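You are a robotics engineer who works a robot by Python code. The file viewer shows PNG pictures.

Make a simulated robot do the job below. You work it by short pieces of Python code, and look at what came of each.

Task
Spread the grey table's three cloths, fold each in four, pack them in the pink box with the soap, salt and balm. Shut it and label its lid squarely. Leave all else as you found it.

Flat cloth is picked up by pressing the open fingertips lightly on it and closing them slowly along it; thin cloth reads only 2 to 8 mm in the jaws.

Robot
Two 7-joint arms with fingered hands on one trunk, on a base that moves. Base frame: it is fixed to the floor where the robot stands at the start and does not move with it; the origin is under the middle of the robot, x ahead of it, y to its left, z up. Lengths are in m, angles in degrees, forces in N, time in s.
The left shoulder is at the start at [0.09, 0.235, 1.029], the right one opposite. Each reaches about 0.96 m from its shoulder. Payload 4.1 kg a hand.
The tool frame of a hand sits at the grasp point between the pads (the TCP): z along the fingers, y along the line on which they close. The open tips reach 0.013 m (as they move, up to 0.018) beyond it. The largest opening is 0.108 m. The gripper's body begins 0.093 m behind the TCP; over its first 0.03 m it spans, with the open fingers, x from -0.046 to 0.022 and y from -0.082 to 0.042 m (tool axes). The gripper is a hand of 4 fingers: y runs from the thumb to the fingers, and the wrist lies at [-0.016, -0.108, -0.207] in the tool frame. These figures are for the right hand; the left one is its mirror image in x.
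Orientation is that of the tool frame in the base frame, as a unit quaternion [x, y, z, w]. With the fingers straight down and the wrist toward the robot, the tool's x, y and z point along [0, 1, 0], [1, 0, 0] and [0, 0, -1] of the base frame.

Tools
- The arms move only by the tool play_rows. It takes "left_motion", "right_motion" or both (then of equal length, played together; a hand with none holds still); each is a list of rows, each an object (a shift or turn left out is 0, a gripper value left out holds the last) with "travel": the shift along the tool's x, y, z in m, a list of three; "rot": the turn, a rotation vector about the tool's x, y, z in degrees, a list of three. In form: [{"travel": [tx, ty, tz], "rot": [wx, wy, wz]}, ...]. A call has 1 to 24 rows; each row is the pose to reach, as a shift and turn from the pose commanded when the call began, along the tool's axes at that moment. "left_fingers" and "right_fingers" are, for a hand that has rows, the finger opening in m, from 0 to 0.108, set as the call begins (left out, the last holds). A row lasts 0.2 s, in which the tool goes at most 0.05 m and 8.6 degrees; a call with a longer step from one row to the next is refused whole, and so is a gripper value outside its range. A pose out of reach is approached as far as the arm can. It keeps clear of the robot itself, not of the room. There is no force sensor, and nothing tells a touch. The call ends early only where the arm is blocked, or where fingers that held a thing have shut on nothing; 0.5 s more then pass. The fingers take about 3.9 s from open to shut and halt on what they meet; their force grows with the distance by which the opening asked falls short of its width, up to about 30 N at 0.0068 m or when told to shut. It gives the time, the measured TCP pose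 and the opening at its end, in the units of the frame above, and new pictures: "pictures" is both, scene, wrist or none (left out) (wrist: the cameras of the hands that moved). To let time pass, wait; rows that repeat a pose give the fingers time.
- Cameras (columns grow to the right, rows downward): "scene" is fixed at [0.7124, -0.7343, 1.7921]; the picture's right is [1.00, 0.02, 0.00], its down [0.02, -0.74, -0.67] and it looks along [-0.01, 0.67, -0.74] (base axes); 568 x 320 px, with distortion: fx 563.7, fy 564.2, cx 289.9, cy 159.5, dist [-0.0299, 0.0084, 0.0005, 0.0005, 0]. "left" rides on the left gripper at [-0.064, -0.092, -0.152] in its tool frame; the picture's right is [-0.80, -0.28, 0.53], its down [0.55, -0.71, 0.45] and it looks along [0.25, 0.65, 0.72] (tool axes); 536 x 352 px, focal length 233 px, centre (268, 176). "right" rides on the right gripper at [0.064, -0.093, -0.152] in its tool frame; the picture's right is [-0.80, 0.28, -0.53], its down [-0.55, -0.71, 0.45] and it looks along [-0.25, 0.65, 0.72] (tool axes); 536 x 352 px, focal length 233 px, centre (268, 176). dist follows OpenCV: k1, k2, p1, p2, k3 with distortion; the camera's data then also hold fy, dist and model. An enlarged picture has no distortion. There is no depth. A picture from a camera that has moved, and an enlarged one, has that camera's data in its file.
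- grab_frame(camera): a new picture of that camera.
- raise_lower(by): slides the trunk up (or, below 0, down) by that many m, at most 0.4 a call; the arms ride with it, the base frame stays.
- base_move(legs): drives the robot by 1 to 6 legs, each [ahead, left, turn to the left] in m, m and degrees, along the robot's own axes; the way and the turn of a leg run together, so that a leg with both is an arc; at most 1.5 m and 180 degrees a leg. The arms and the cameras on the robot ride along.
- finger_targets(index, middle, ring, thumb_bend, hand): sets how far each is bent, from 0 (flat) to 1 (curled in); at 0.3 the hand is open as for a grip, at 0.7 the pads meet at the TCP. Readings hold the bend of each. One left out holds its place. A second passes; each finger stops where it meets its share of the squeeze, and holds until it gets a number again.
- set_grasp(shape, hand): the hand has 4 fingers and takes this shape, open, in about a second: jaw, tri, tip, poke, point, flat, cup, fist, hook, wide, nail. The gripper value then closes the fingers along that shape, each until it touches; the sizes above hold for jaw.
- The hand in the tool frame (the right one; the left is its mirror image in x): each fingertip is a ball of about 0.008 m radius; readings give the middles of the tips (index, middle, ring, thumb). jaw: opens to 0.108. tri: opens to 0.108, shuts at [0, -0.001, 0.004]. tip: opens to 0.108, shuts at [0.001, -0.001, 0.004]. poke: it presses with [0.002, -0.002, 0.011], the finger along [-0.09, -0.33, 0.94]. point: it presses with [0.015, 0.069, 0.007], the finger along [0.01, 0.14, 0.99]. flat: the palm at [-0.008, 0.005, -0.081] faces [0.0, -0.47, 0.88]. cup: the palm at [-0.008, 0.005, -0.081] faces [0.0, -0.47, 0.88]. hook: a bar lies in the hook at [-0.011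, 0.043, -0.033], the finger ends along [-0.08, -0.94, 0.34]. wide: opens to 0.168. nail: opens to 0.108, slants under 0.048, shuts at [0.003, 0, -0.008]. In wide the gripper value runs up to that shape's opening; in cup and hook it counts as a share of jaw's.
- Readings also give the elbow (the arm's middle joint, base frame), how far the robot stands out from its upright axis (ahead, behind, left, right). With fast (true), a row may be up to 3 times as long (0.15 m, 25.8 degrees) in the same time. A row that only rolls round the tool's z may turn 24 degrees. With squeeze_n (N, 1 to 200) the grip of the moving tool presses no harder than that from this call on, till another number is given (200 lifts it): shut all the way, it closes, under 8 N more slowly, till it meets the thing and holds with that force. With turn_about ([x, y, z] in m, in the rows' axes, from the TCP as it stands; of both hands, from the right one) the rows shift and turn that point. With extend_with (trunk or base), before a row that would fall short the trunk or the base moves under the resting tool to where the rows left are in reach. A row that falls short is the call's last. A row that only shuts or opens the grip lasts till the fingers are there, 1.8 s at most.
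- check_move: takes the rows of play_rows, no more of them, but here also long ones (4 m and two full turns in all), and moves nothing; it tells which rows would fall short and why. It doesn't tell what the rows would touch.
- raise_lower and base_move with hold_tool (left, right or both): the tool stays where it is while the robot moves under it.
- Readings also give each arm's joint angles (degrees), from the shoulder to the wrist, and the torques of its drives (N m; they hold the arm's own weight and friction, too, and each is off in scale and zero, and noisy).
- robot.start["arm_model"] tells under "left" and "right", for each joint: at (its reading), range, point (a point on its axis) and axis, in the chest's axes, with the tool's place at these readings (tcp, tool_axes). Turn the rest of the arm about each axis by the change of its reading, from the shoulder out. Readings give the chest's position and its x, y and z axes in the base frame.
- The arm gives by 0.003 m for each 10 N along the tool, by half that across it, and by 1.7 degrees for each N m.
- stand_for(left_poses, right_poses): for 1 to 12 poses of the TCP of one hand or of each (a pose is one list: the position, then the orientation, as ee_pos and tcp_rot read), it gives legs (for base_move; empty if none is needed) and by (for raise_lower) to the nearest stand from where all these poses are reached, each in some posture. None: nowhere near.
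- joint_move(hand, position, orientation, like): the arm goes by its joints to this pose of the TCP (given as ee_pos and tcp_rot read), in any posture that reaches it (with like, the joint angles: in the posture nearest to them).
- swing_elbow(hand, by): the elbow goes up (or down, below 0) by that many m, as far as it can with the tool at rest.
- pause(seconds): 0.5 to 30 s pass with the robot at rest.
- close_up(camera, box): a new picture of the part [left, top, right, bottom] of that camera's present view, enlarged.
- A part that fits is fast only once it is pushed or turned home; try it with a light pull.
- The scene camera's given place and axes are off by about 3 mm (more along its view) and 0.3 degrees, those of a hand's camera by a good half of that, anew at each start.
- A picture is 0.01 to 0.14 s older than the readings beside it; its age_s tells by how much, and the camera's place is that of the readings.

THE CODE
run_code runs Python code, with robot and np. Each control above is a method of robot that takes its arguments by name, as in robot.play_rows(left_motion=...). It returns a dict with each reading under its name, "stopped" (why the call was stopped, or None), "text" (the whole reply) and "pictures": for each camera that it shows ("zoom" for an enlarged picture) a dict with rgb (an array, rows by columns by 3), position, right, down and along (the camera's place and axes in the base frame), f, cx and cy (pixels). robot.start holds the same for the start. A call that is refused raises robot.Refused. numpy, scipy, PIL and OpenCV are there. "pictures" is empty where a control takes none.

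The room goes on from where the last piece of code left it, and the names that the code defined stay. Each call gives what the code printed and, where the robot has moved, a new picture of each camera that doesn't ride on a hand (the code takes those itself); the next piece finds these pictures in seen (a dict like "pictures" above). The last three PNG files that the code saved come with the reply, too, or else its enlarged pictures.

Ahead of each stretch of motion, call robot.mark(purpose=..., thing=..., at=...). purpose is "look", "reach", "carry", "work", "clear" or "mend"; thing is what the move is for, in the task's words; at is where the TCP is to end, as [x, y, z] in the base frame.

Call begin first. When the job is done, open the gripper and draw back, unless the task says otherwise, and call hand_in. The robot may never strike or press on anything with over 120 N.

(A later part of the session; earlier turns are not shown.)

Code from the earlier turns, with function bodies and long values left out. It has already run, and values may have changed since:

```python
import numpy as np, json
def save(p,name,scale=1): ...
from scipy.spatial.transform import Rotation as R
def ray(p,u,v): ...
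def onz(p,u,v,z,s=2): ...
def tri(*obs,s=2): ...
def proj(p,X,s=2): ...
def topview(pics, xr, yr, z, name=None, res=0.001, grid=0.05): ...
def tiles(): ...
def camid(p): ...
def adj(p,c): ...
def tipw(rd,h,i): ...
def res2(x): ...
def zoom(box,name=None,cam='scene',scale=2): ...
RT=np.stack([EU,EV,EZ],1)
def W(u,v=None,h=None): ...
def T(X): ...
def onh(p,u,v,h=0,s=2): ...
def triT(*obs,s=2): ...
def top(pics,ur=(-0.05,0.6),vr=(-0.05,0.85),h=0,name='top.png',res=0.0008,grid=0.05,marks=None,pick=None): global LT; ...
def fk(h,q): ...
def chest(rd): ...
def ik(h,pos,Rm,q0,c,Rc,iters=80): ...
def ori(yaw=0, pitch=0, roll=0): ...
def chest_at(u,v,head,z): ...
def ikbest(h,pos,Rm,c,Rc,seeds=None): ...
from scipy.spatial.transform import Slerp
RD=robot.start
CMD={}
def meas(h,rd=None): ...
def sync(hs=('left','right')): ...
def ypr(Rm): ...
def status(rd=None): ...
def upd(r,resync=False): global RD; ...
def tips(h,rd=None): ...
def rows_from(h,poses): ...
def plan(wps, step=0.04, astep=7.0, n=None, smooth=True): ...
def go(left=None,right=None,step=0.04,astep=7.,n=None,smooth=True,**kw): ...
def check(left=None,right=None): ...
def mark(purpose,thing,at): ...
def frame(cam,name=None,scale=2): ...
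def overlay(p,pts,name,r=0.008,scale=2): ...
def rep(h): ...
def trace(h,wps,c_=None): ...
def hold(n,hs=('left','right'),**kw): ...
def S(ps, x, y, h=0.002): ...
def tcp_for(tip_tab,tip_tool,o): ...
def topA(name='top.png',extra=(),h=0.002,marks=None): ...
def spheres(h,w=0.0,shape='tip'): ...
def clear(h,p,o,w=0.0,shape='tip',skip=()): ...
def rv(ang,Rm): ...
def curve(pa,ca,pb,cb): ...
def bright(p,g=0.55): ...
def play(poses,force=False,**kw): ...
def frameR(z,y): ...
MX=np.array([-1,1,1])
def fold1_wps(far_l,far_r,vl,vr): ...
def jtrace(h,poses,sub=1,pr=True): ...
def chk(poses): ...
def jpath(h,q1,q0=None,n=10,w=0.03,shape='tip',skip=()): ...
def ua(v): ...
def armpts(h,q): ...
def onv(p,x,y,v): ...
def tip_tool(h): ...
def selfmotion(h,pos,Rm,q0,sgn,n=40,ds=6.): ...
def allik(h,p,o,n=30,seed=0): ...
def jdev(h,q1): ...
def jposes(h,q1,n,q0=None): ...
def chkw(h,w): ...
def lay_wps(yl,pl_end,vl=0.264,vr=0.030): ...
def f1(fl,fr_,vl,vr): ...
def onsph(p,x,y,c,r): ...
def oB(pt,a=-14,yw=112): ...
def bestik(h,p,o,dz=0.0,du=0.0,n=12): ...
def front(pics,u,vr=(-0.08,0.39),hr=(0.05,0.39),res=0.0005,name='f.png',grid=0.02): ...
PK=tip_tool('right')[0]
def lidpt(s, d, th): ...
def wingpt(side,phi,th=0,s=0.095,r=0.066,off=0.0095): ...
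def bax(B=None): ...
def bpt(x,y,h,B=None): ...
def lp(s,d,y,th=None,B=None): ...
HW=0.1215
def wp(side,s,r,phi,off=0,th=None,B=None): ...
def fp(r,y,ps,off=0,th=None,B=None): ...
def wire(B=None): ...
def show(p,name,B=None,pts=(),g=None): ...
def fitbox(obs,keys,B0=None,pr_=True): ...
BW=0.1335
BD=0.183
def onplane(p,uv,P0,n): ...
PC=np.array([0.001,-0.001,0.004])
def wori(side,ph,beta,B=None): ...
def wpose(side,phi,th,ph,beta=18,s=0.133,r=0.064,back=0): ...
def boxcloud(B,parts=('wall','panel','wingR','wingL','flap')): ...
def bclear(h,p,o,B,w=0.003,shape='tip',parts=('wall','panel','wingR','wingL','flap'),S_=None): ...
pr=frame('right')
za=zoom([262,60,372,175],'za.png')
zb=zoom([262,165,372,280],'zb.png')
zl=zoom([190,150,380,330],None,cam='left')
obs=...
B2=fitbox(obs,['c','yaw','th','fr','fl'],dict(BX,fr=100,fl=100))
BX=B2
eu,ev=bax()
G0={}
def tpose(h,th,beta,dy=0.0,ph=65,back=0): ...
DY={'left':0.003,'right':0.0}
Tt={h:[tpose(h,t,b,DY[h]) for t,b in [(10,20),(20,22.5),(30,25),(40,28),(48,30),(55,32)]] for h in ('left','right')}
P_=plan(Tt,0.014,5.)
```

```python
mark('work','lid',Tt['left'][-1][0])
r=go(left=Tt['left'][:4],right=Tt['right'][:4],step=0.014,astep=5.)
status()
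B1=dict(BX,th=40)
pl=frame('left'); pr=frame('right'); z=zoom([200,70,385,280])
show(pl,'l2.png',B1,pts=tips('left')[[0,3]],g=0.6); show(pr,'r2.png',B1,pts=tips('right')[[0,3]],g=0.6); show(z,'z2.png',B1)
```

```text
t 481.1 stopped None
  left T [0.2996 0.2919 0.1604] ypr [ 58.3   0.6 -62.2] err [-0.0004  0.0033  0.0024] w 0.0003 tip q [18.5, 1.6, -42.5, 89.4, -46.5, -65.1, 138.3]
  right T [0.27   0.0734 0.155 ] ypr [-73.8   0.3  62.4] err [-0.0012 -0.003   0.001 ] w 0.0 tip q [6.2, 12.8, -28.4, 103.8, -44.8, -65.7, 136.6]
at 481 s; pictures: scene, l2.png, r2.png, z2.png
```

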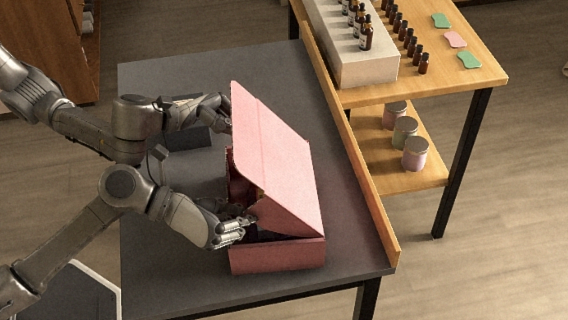

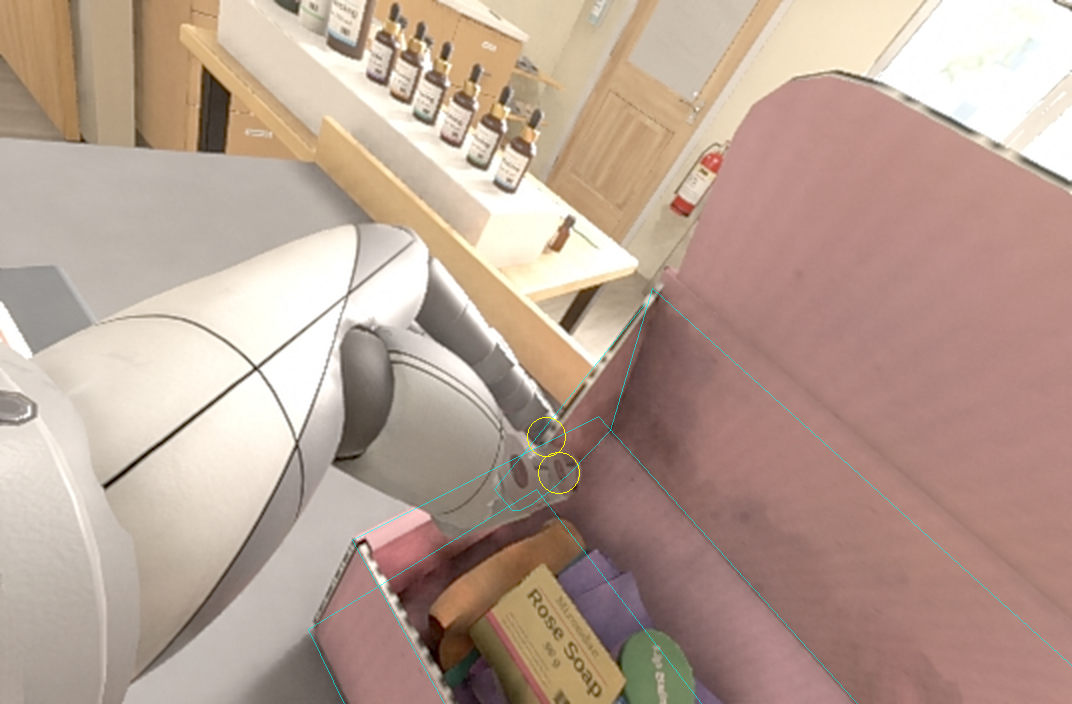

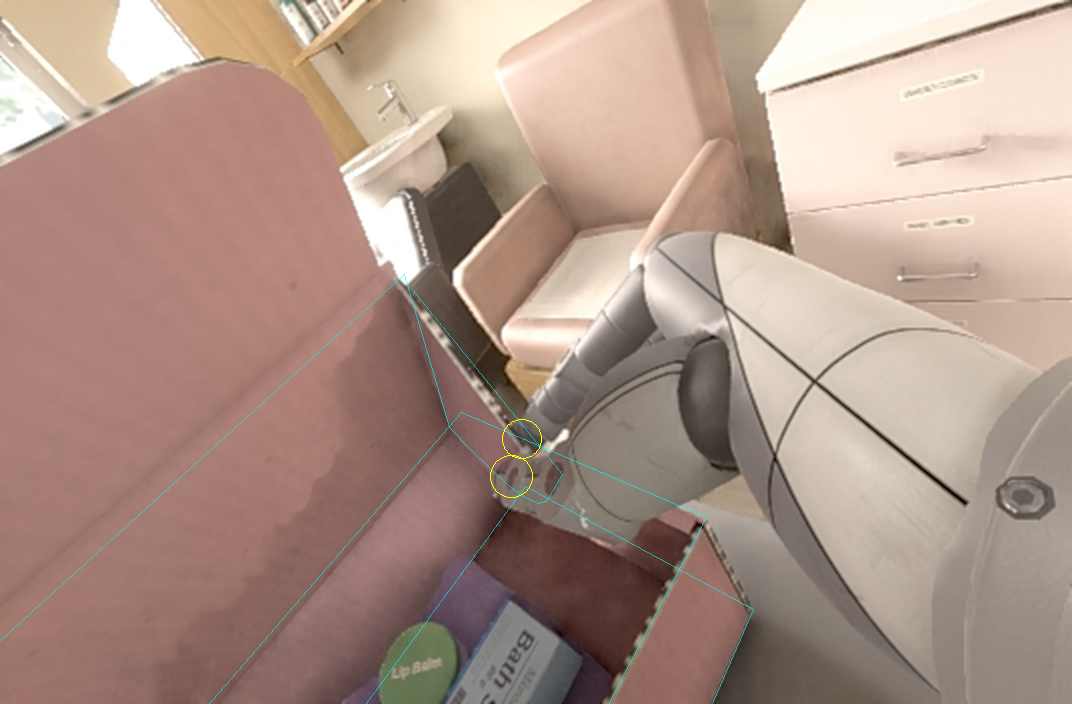

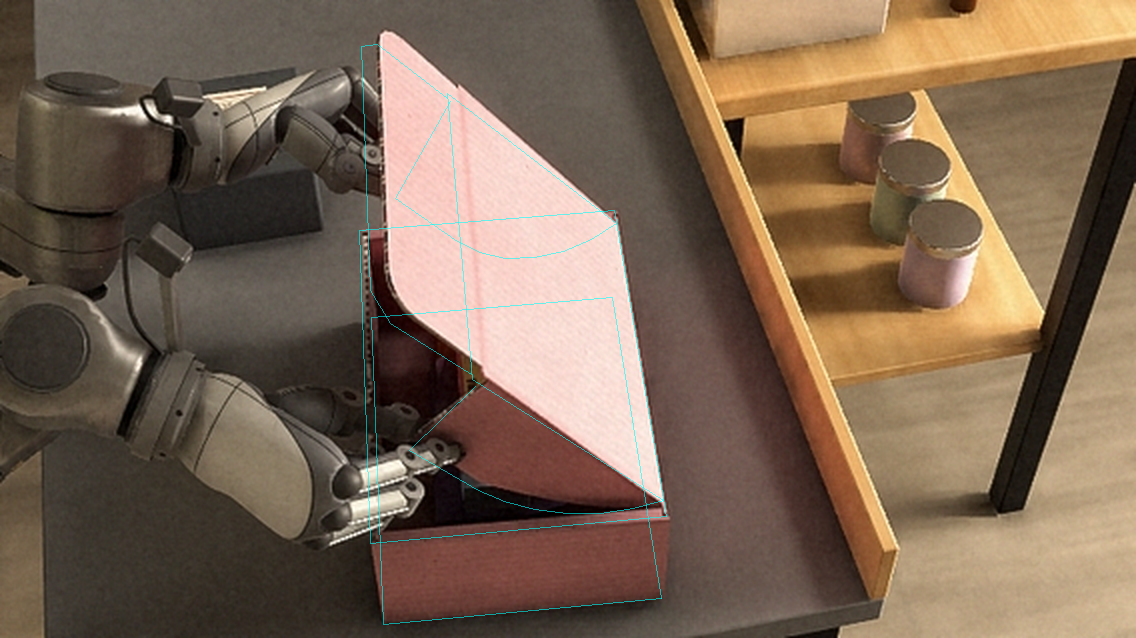

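```python
T2={h:[tpose(h,t,b,DY[h]) for t,b in [(49,30.5),(57,33)]] for h in ('left','right')}
for h in T2: print(bclear(h,*T2[h][-1],dict(BX,th=55),parts=('wall','panel','flap')))
r=go(left=T2['left'],right=T2['right'],step=0.014,astep=5.)
status()
B1=dict(BX,th=54)
pl=frame('left'); pr=frame('right'); z=zoom([200,70,385,280])
show(pl,'l2.png',B1,pts=tips('left')[[0,3]],g=0.6); show(pr,'r2.png',B1,pts=tips('right')[[0,3]],g=0.6); show(z,'z2.png',B1)
```

```text
[(0.01, 'wall', 18), (0.031, 'flap', 14), (0.044, 'panel', 2)]
[(0.007, 'wall', 0), (0.031, 'flap', 14), (0.049, 'panel', 2)]
t 482.5 stopped None
  left T [0.2871 0.2933 0.1198] ypr [ 57.9   0.6 -57.2] err [-0.0007  0.0034  0.0015] w 0.0 tip q [17.0, 1.7, -43.8, 87.4, -45.2, -66.0, 136.8]
  right T [0.2593 0.0754 0.1137] ypr [-73.5  -0.1  57.3] err [-0.0011 -0.0023  0.0006] w 0.0 tip q [5.0, 12.6, -29.5, 101.3, -43.5, -66.4, 135.6]
at 482 s; pictures: scene, l2.png, r2.png, z2.png
```

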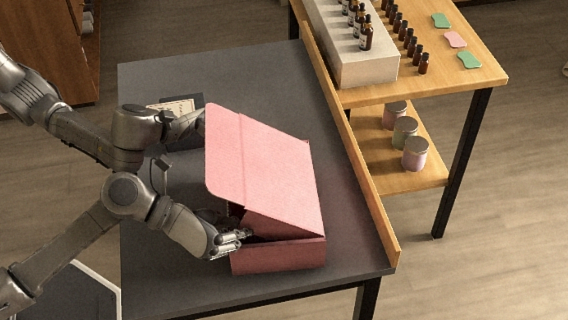

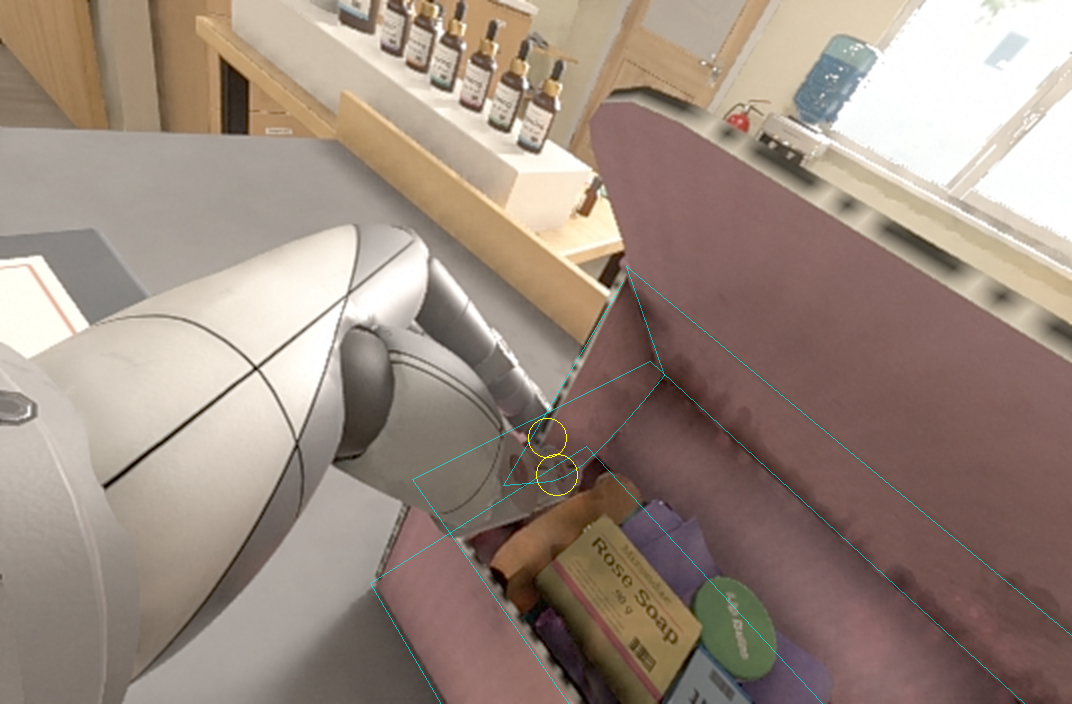

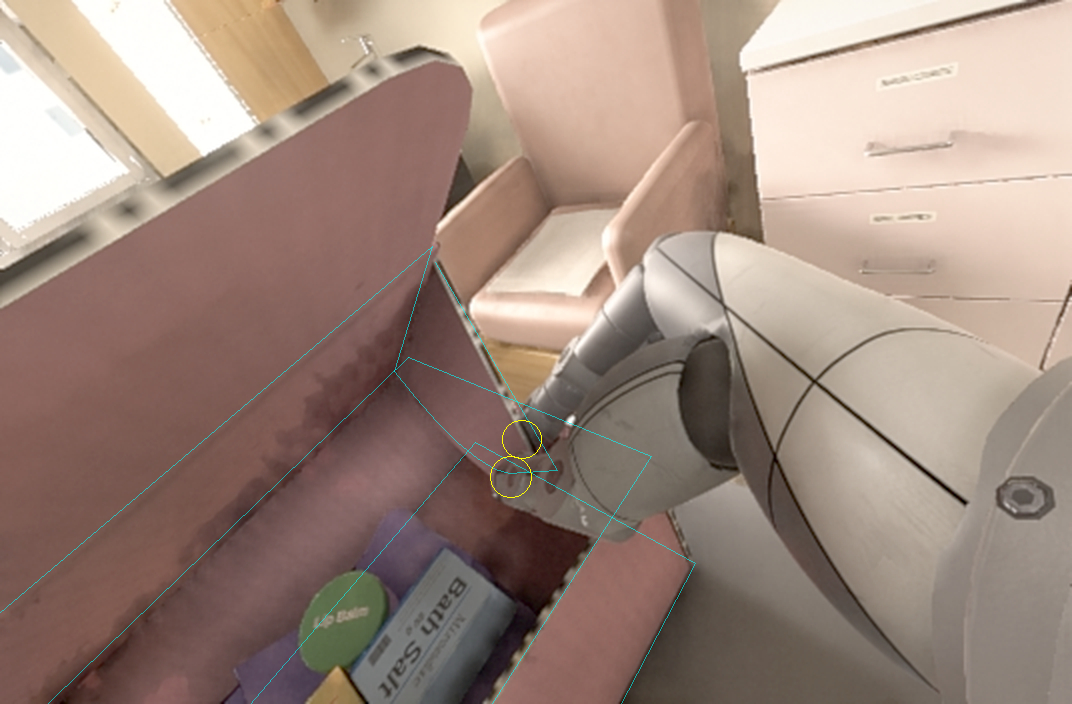

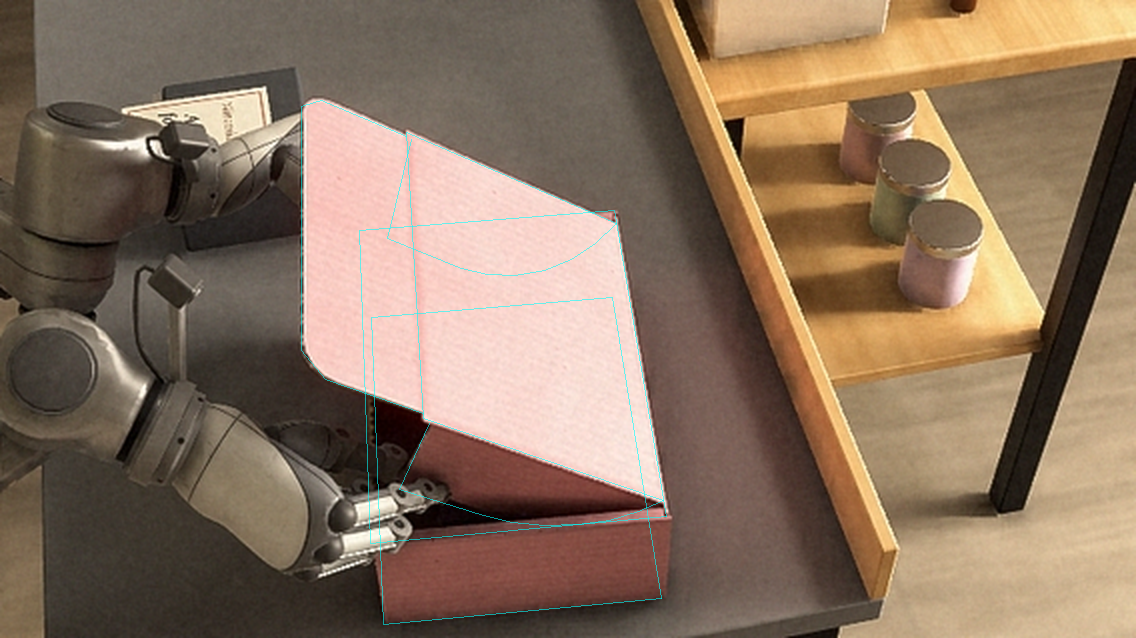

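```python
eu,ev=bax()
Wd={}
for h in ('left','right'):
    p0,o0=T2[h][-1]; zt=(RT.T@o0)[:,2]; sg=1 if h=='left' else -1
    Wd[h]=[(p0-0.03*zt+sg*0.008*ev,o0),(p0-0.06*zt+sg*0.035*ev,wori(h,58,33))]
    for w_ in Wd[h]: print(h,bclear(h,*w_,dict(BX,th=54,fr=91,fl=91),w=0.03))
mark('clear','lid, both wings',Wd['left'][-1][0])
r=hold(2,lf=0.03,rf=0.03); status()
r=go(left=Wd['left'],right=Wd['right'],step=0.02); status()
B1=dict(BX,th=54,fr=91,fl=91)
pl=frame('left'); pr=frame('right'); z=zoom([200,70,385,280])
show(pl,'l2.png',B1,g=0.6); show(pr,'r2.png',B1,g=0.6); show(z,'z2.png',B1)
```

```text
left [(0.011, 'wingL', 4), (0.028, 'wall', 4), (0.054, 'panel', 0), (0.058, 'flap', 14), (0.213, 'wingR', 5)]
left [(0.039, 'wingL', 4), (0.046, 'wall', 4), (0.067, 'flap', 4), (0.067, 'panel', 4), (0.258, 'wingR', 4)]
right [(0.013, 'wingR', 0), (0.022, 'wall', 4), (0.058, 'flap', 14), (0.06, 'panel', 0), (0.208, 'wingL', 5)]
right [(0.04, 'wingR', 4), (0.042, 'wall', 4), (0.073, 'flap', 4), (0.073, 'panel', 4), (0.254, 'wingL', 4)]
t 485.0 stopped None
  left T [0.2877 0.2904 0.1169] ypr [ 57.3   0.4 -56.9] err [-0.      0.0004 -0.0014] w 0.0299 tip q [17.1, 1.7, -44.0, 87.2, -44.6, -65.5, 136.5]
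  right T [0.2601 0.0774 0.112 ] ypr [-72.9  -0.4  57. ] err [-0.0003 -0.0002 -0.0011] w 0.0317 tip q [5.0, 12.7, -29.7, 101.3, -42.9, -66.1, 135.2]
t 486.5 stopped None
  left T [0.2485 0.3524 0.1508] ypr [ 51.6   0.3 -56.8] err [-0.0008  0.0003 -0.0002] w 0.0299 tip q [14.0, 15.6, -46.7, 106.2, -34.1, -68.2, 131.1]
  right T [0.2082 0.0281 0.1451] ypr [-64.1  -0.3  56.9] err [-0.0002  0.0001 -0.0006] w 0.0317 tip q [-3.1, 24.0, -26.9, 117.1, -31.1, -61.4, 126.9]
at 486 s; pictures: scene, l2.png, r2.png, z2.png
```

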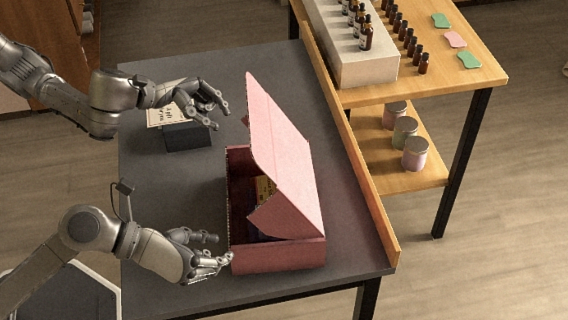

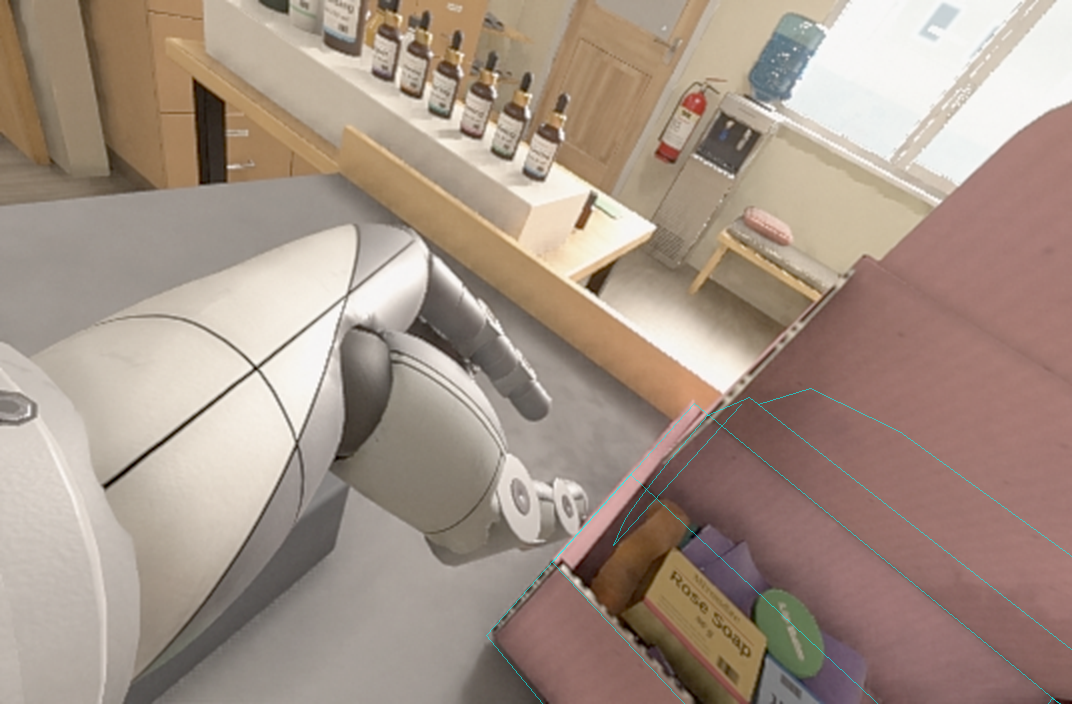

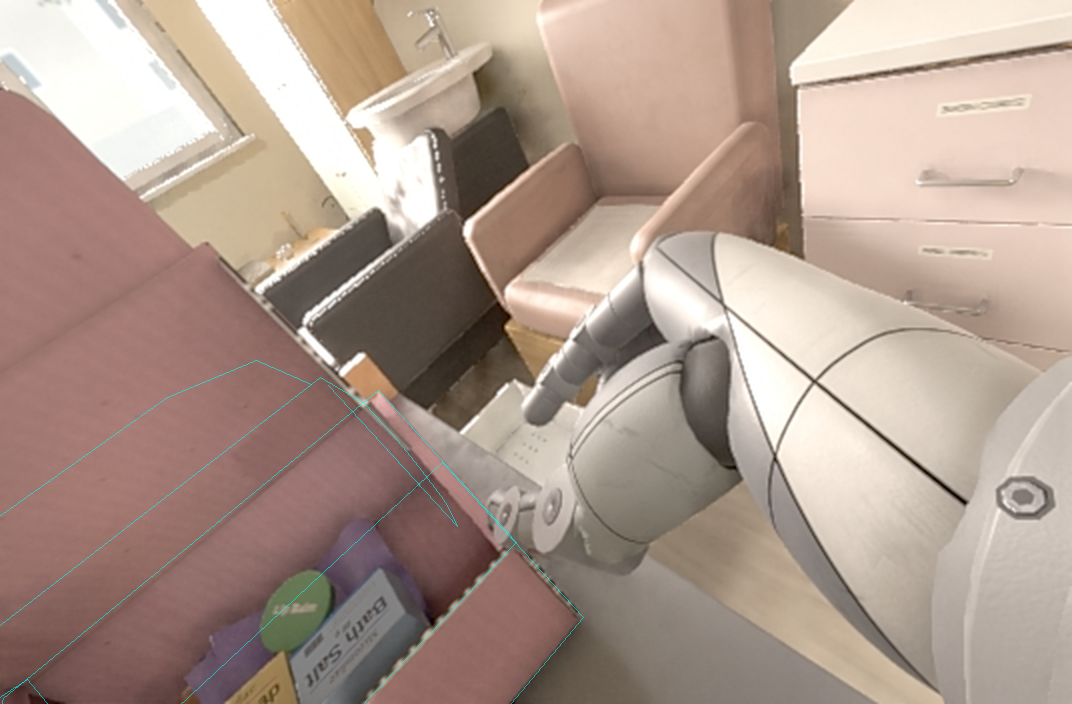

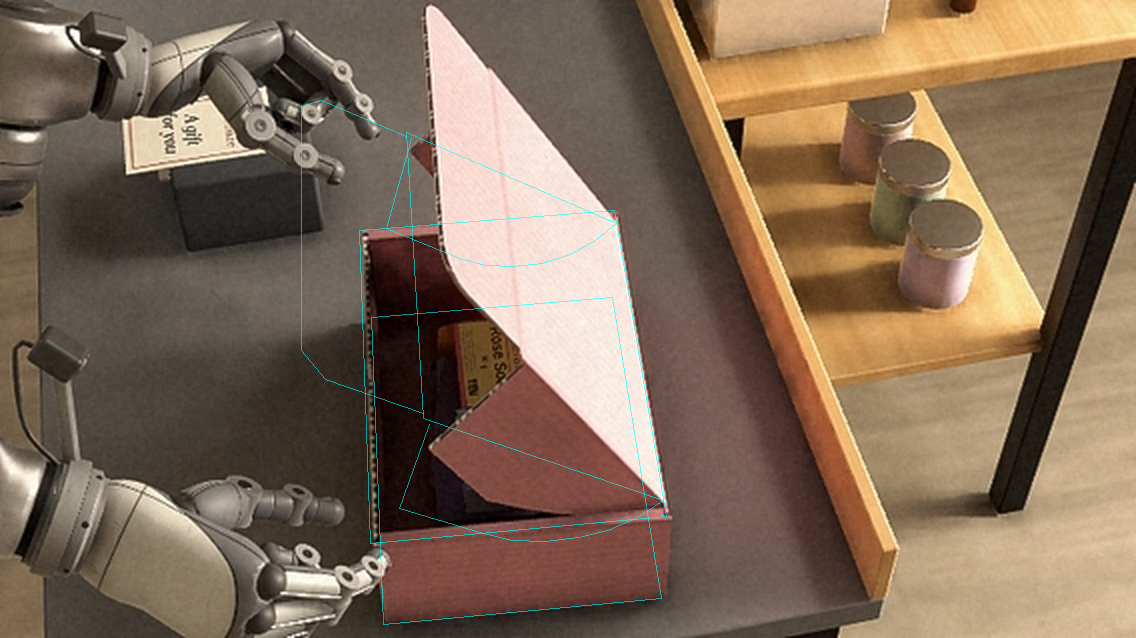

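```python
zb=zoom([240,185,340,265],'zb.png')
zl=zoom([290,110,470,290],None,cam='left'); save(bright(zl,0.7),'zl.png',2)
zr=zoom([80,100,280,300],None,cam='right'); save(bright(zr,0.7),'zr.png',2)
```

```text
at 486 s; pictures: zb.png, zl.png, zr.png
```

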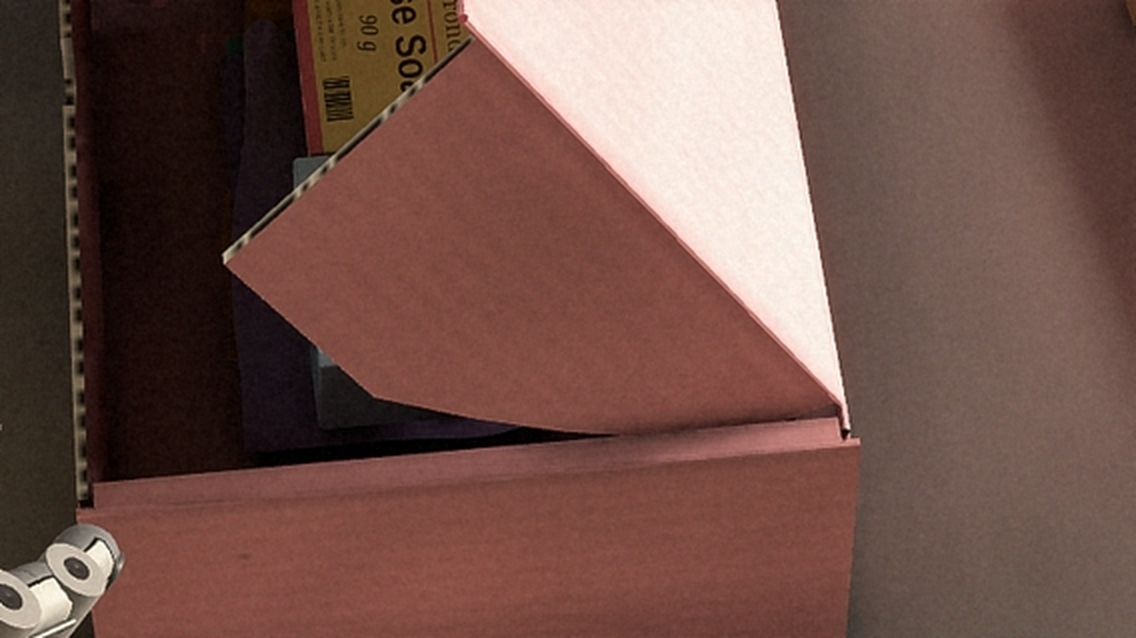

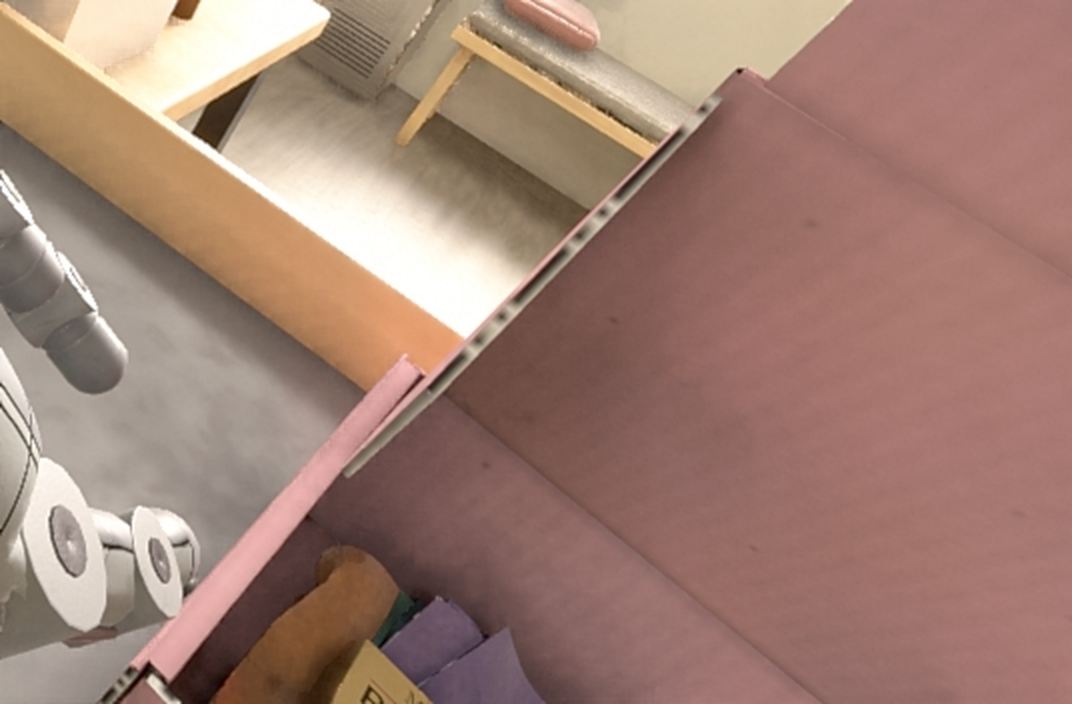

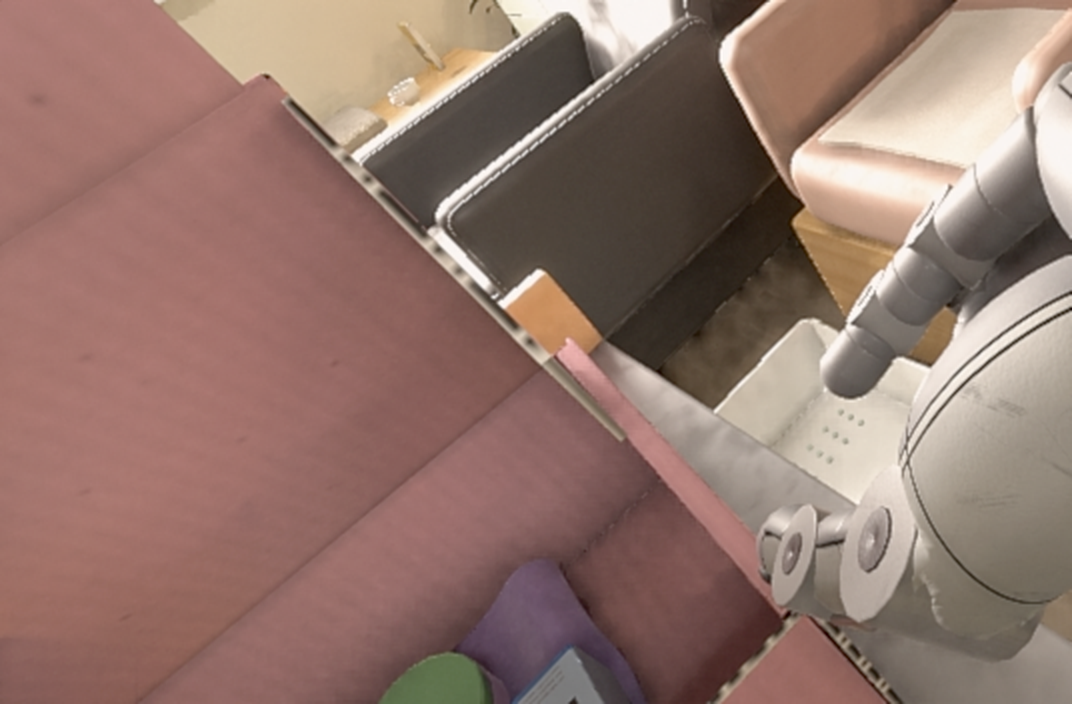

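```python
obs=[(zb,lambda B:bpt(-BD,-BW,0.096,B),(77,508)),(zb,lambda B:bpt(0,-BW,0.096,B),(860,438)),(zb,lambda B:lp(0.1785,0,-HW,B=B),(464,18)),(zb,lambda B:wp('right',0.1425,0.085,B['fr'],B=B),(224,260)),(zb,lambda B:wp('right',0.081,0.085,B['fr'],B=B),(376,396)),
(zl,lambda B:lp(0.1785,0,HW,B=B),(742,70)),(zl,lambda B:bpt(0,BW,0.096,B),(404,356)),(zl,lambda B:bpt(-BD,BW,0.096,B),(133,666)),(zl,lambda B:wp('left',0.081,0.085,B['fl'],B=B),(348,473)),
(zr,lambda B:lp(0.1785,0,-HW,B=B),(266,75)),(zr,lambda B:bpt(0,-BW,0.096,B),(570,339)),(zr,lambda B:bpt(-BD,-BW,0.096,B),(808,612)),(zr,lambda B:wp('right',0.081,0.085,B['fr'],B=B),(623,438)),
(z,lambda B:lp(0.1785,0,HW,B=B),(490,66)),(z,lambda B:bpt(-BD,BW,0.096,B),(361,232)),(z,lambda B:bpt(-BD,-BW,0,B),(384,624)),(z,lambda B:bpt(0,-BW,0,B),(664,598)),(z,lambda B:fp(0.08,0.0,B['ps'],B=B),(433,130))]
B3=fitbox(obs[:-1],['c','yaw','th','fr','fl'],dict(BX,th=29,fr=89,fl=89))
show(z,'z2.png',B3)
```

```text
{'c': array([0.4181, 0.1666]), 'yaw': np.float64(-6.334), 'th': np.float64(28.9888), 'fr': np.float64(85.6514), 'fl': np.float64(86.7115), 'ps': np.int64(0)}
[[-0.1, -0.6], [-3.1, -0.6], [0.0, -1.5], [-0.5, 0.4], [-2.6, -1.8], [1.5, 1.6], [1.6, 1.5], [1.3, 0.4], [-0.2, 0.2], [-2.5, -0.2], [-1.7, -0.6], [-0.9, -2.9], [-0.1, -2.9], [-0.9, 1.7], [1.1, -0.6], [1.6, -0.7], [-1.8, -0.6]]
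at 486 s; pictures: z2.png
```

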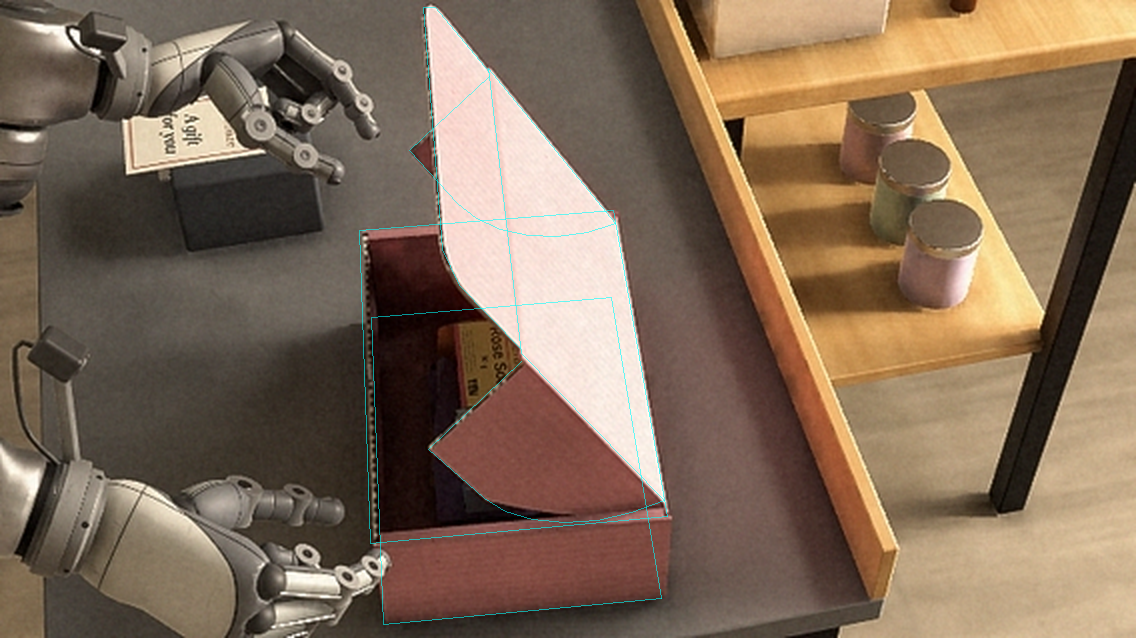

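```python
BX=B3; eu,ev=bax()
def pokeS(h):
    S_=np.array([(0.001,0.0063,0.005,0.008),(0.003,0.014,-0.015,0.011),(0.006,0.027,-0.04,0.012),(0.011,0.03,-0.085,0.013),
     (0.003,-0.006,-0.045,0.009),(0,-0.025,-0.04,0.011),(-0.003,-0.045,-0.05,0.014),(-0.005,-0.045,-0.08,0.02),
     (-0.012,0.03,-0.088,0.014),(-0.036,0.026,-0.09,0.014),(-0.013,0.0,-0.11,0.035),(-0.015,-0.04,-0.135,0.036),(-0.016,-0.07,-0.16,0.045),(-0.016,-0.108,-0.207,0.06),(0.064,-0.093,-0.152,0.025),
     (-0.01,0.03,-0.04,0.011),(-0.031,0.026,-0.045,0.011),(-0.01,0.008,-0.04,0.011),(-0.03,0.005,-0.045,0.011)])
    if h=='left': S_[:,0]*=-1
    return S_
PKL=PK*MX
oB=wori('left',12,45)
Lb=[(tcp_for(bpt(-0.10,0.205,0.135),PKL,wori('left',40,38)),wori('left',40,38)),(tcp_for(bpt(0.012,0.175,0.105),PKL,oB),oB),(tcp_for(bpt(0.016,0.135,0.085),PKL,oB),oB),(tcp_for(bpt(0.010,0.118,0.076),PKL,oB),oB)]
for w_ in Lb: print(w_[0].round(3),bclear('left',*w_,BX,S_=pokeS('left'))[:3])
YF=0.07
def fori(pitch,yaw=0): return ori(BX['yaw']+yaw,pitch,0)
def fpose(th,ps,pitch,r=0.062,off=0,back=0,pt=None,yaw=0):
    o=fori(pitch,yaw); return (tcp_for(fp(r,YF,ps,off,th=th),(PC if pt is None else pt)+np.array([0,0,back]),o),o)
p0=T(CMD['right'][0]); o0=CMD['right'][1]; oE=fori(52)
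sl=Slerp([0,1],R.from_matrix([o0,oE]))
Rf=[(bpt(-0.235,-0.09,0.24),sl(0.35).as_matrix()),(bpt(-0.2,0.02,0.335),sl(0.8).as_matrix()),(tcp_for(fp(0.105,YF,0,-0.004),PC,oE),oE),fpose(29,0,52,off=-0.003)]
for w_ in Rf: print(w_[0].round(3),bclear('right',*w_,BX,w=0.03)[:3])
Ff=[fpose(34,6,58),fpose(39,16,64),fpose(42,30,68),fpose(43,45,70),fpose(44,60,70),fpose(44,70,70)]
IT=np.array([0.0007,0.0075,0.0045])
Fp=[fpose(45,85,68,r=0.06,off=0.0095,pt=IT),fpose(47,100,66,r=0.058,off=0.0095,pt=IT),fpose(52,112,65,r=0.055,off=0.0095,pt=IT),fpose(62,112,63,r=0.054,off=0.0095,pt=IT),fpose(70,108,62,r=0.053,off=0.0095,pt=IT)]
P_=plan({'left':Lb,'right':Rf},0.04); print(len(P_['left']),chk(P_))
Q=jtrace('left',P_['left'],3); 
cc,Rcc=chest(RD); _,_,Pj,Aj=fk('left',Q[-1][0]); print(np.array([T(cc+Rcc@p) for p in Pj]).round(3), (RT.T@Rcc@Aj[5]).round(2))
P2=plan({'right':Rf+Ff+Fp},0.04); print(len(P2['right']),chk(P2)); Q=jtrace('right',P2['right'],3)
_,_,Pj,Aj=fk('right',Q[-1][0]); print(np.array([T(cc+Rcc@p) for p in Pj]).round(3), (RT.T@Rcc@Aj[5]).round(2))
for w_ in Ff+Fp: print(w_[0].round(3),end=' ')
```

```text
[0.333 0.382 0.137] [(0.07, 'wingL', 0), (0.072, 'wall', 0), (0.099, 'panel', 0)]
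[0.443 0.343 0.108] [(0.035, 'wall', 0), (0.046, 'panel', 0), (0.046, 'wingL', 0)]
[0.442 0.303 0.088] [(0.007, 'wall', 0), (0.014, 'panel', 0), (0.014, 'wingL', 0)]
[0.434 0.287 0.079] [(0.002, 'wall', 0), (0.006, 'panel', 1), (0.006, 'wingL', 1)]
[0.175 0.103 0.24 ] [(0.093, 'wingR', 0), (0.1, 'flap', 1), (0.121, 'panel', 0)]
[0.221 0.209 0.335] [(0.053, 'flap', 0), (0.126, 'panel', 0), (0.162, 'wingL', 4)]
[0.283 0.251 0.345] [(0.02, 'flap', 4), (0.09, 'panel', 4), (0.108, 'wingL', 4)]
[0.305 0.249 0.308] [(0.009, 'flap', 0), (0.049, 'panel', 4), (0.072, 'wingL', 4)]
12 every row is in reach
    [ 11.  10. -36. 104. -28. -59. 115.] 0.000
    [ 20.  14. -29.  96.  -4. -49.  94.] 0.000
    [ 37.  20. -37.  75.  25. -37.  76.] 0.000
    [ 48.  20. -48.  59.  49. -28.  59.] 0.000
[[-0.308  0.459  0.512]
 [-0.292  0.531  0.519]
 [-0.207  0.551  0.445]
 [ 0.005  0.571  0.279]
 [ 0.098  0.524  0.242]
 [ 0.311  0.433  0.214]
 [ 0.347  0.405  0.183]] [-0.64 -0.76 -0.06]
19 right hand would fall short: row 14, 15, 16, 17, 18, 19 (row 14: the arm would meet the other arm; short by 0.006 m and 1.0 degrees; another posture o
    [ -5.  14. -23. 121. -35. -61. 111.] 0.000
    [ -2.  10. -31. 127. -46. -68.  90.] 0.000
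    [ 10.   7. -37. 126. -50. -75.  71.] 0.000
    [ 23.   6. -41. 116. -51. -75.  59.] 0.000
    [ 25.  11. -45. 103. -57. -65.  69.] 0.000
    [ 17.  15. -53.  90. -88. -64. 101.] 0.000
    [ 16.  14. -56.  77. -87. -64. 111.] 0.000
[[-0.307  0.128  0.512]
 [-0.301  0.054  0.513]
 [-0.269  0.029  0.406]
 [-0.179 -0.004  0.153]
 [-0.114  0.066  0.098]
 [ 0.006  0.266  0.101]
 [ 0.06   0.26   0.11 ]] [-0.11  0.38  0.92]
[0.284 0.251 0.294] [0.26  0.254 0.272] [0.245 0.255 0.25 ] [0.24  0.256 0.231] [0.239 0.256 0.211] [0.243 0.256 0.201] [0.242 0.256 0.185] [0.25  0.255 0.169] [0.255 0.255 0.15 ] [0.247 0.255 0.122] [0.24  0.256 0.099]
at 486 s; pictures: scene
```

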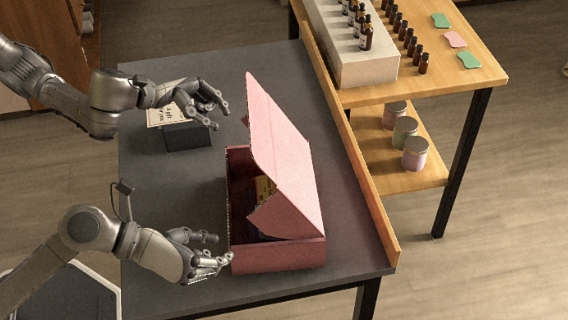

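```python
YW=20
def fpose(th,ps,pitch,r=0.056,off=0,back=0,pt=None,yaw=None):
    o=fori(pitch,YW if yaw is None else yaw); return (tcp_for(fp(r,YF,ps,off,th=th),(PC if pt is None else pt)+np.array([0,0,back]),o),o)
oE=fori(50,YW); sl=Slerp([0,1],R.from_matrix([o0,oE]))
Rf=[(bpt(-0.235,-0.09,0.24),sl(0.35).as_matrix()),(bpt(-0.195,0.01,0.335),sl(0.8).as_matrix()),(tcp_for(fp(0.10,YF-0.008,0,-0.004),PC,oE),oE),fpose(29,0,50,off=-0.003)]
Ff=[fpose(34,6,56),fpose(39,16,63),fpose(42,30,67),fpose(43,45,69),fpose(44,60,70),fpose(44,68,70)]
Fp=[fpose(45,85,64,r=0.054,off=0.0095,pt=IT),fpose(47,100,58,r=0.051,off=0.0095,pt=IT),fpose(52,112,53,r=0.048,off=0.0095,pt=IT),fpose(62,112,47,r=0.046,off=0.0095,pt=IT),fpose(70,108,43,r=0.045,off=0.0095,pt=IT)]
n_=len(Ff+Fp)
P2=plan({'right':Rf+Ff+Fp,'left':Lb+[Lb[-1]]*n_},0.04); print(len(P2['right']),chk(P2)); Q=jtrace('right',P2['right'],2)
for q,_,_ in Q[8::2]:
    _,_,Pj,Aj=fk('right',q); print(T(cc+Rcc@Pj[3]).round(3),T(cc+Rcc@Pj[5]).round(3),(RT.T@Rcc@Aj[5]).round(2))
for w_ in Rf: print(w_[0].round(3),bclear('right',*w_,BX,w=0.03)[:2])
for w_ in Ff+Fp: print(w_[0].round(3),end=' ')
```

```text
21 every row is in reach
    [ -6.  15. -23. 120. -34. -59. 111.] 0.000
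    [ -6.  13. -26. 127. -38. -59.  97.] 0.000
    [ -2.  15. -31. 130. -40. -61.  87.] 0.000
    [  6.  17. -35. 131. -37. -65.  76.] 0.000
    [ 15.  19. -38. 130. -33. -66.  66.] 0.000
    [ 23.  21. -41. 124. -29. -62.  59.] 0.000
    [ 28.  23. -42. 112. -28. -53.  58.] 0.000
    [ 15.  17. -39. 106. -59. -34.  75.] 0.000
    [ 15.  24. -46.  93. -96. -40. 119.] 0.000
    [ 13.  21. -45.  96. -73. -34.  96.] 0.000
    [ 12.  20. -48.  97. -52. -38.  78.] 0.000
[-0.178 -0.047  0.163] [-0.009  0.142  0.381] [ 0.11 -0.68  0.73]
[-0.125 -0.053  0.188] [0.032 0.164 0.388] [ 0.15 -0.6   0.78]
[-0.095 -0.055  0.206] [0.086 0.177 0.365] [ 0.17 -0.5   0.85]
[-0.176 -0.033  0.16 ] [0.049 0.18  0.28 ] [-0.07 -0.28  0.96]
[-0.181 -0.076  0.172] [0.026 0.183 0.176] [-0.36  0.41  0.84]
[-0.195 -0.059  0.161] [0.032 0.181 0.195] [-0.09  0.09  0.99]
[-0.202 -0.052  0.157] [0.03  0.185 0.188] [ 0.21 -0.16  0.96]
[0.175 0.103 0.24 ] [(0.093, 'wingR', 0), (0.098, 'flap', 1)]
[0.225 0.198 0.335] [(0.048, 'flap', 0), (0.122, 'panel', 0)]
[0.285 0.242 0.341] [(0.017, 'flap', 4), (0.085, 'panel', 4)]
[0.308 0.248 0.302] [(0.006, 'flap', 18), (0.043, 'panel', 4)]
[0.288 0.25  0.289] [0.266 0.252 0.269] [0.251 0.254 0.248] [0.246 0.254 0.23 ] [0.245 0.254 0.213] [0.248 0.254 0.205] [0.246 0.253 0.19 ] [0.253 0.252 0.176] [0.256 0.252 0.159] [0.247 0.253 0.132] [0.24  0.253 0.11 ]
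at 486 s; pictures: scene
```

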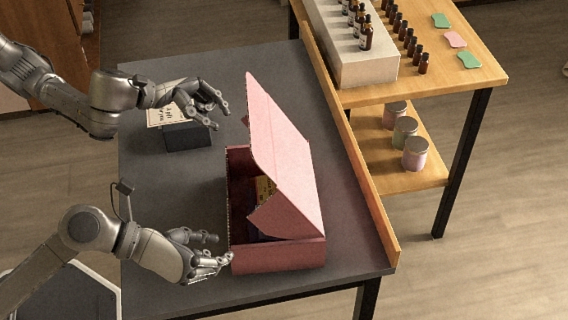

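```python
zz=zoom([20,50,240,290])
pts=[]
for h in ('left','right'):
    _,_,Pj,Aj=fk(h,np.array(RD[h+'_joint angles'])); w6=T(cc+Rcc@Pj[5]); a=RT.T@Rcc@Aj[5]; a=a*np.sign(a[2]); print(h,w6.round(3),a.round(2))
    pts+=[w6+k*a for k in (0.05,0,-0.05,-0.1,-0.15)]
overlay(zz,pts,'zz.png',r=0.004)
```

```text
left [0.035 0.38  0.252] [0.35 0.48 0.8 ]
right [-0.006  0.045  0.247] [ 0.21 -0.61  0.76]
at 486 s; pictures: zz.png
```

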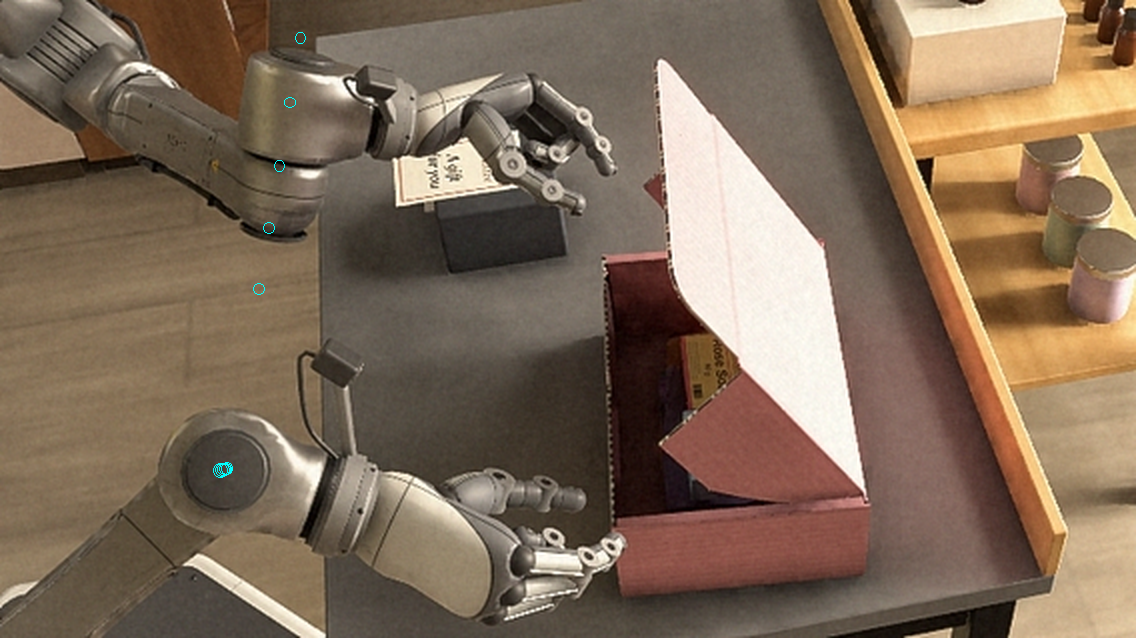

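```python
def lowwrist(h,poses):
    out=[]
    for q,_,_ in jtrace(h,poses,pr=False):
        _,_,Pj,Aj=fk(h,q); w6=T(cc+Rcc@Pj[5]); a=RT.T@Rcc@Aj[5]; a=a*np.sign(a[2]); b=w6-0.105*a; out.append([b[0],b[1],b[2]-0.045*np.sqrt(1-a[2]**2)])
    out=np.array(out); return out[out[:,2].argmin()].round(3)
P_=plan({'left':Lb,'right':Rf},[0.04,0.04,0.03,0.015]); lw=lowwrist('left',P_['left']); print(lw); assert lw[2]>0.10
mark('reach','lid, front flap',Rf[-1][0])
upd(robot.set_grasp(shape='poke',hand='left'))
r=play(P_,rf=0.036); status(); print(tips('left')[0],tip_tool('left')[0])
pl=frame('left'); pr=frame('right'); z=zoom([200,30,400,280])
show(pl,'l2.png',pts=tips('left')[[0]],g=0.7); show(pr,'r2.png',pts=tips('right')[[0,3]],g=0.7); show(z,'z2.png')
```

```text
[0.027 0.336 0.148]
t 492.5 stopped None
  left T [0.4358 0.2886 0.0802] ypr [  5.6   0.1 -44.8] err [0.0015 0.002  0.0014] w 0.0 poke q [54.3, 23.1, -71.8, 58.8, 36.3, -16.0, 91.2]
  right T [0.3078 0.2473 0.3025] ypr [13.8 49.7 -0. ] err [-0.0003 -0.0002  0.    ] w 0.0369 tip q [35.7, 33.5, -55.1, 111.9, -31.3, -56.9, 76.7]
[0.4376 0.2849 0.0785] [-0.0015  0.0014  0.0039]
at 493 s; pictures: scene, l2.png, r2.png, z2.png
```

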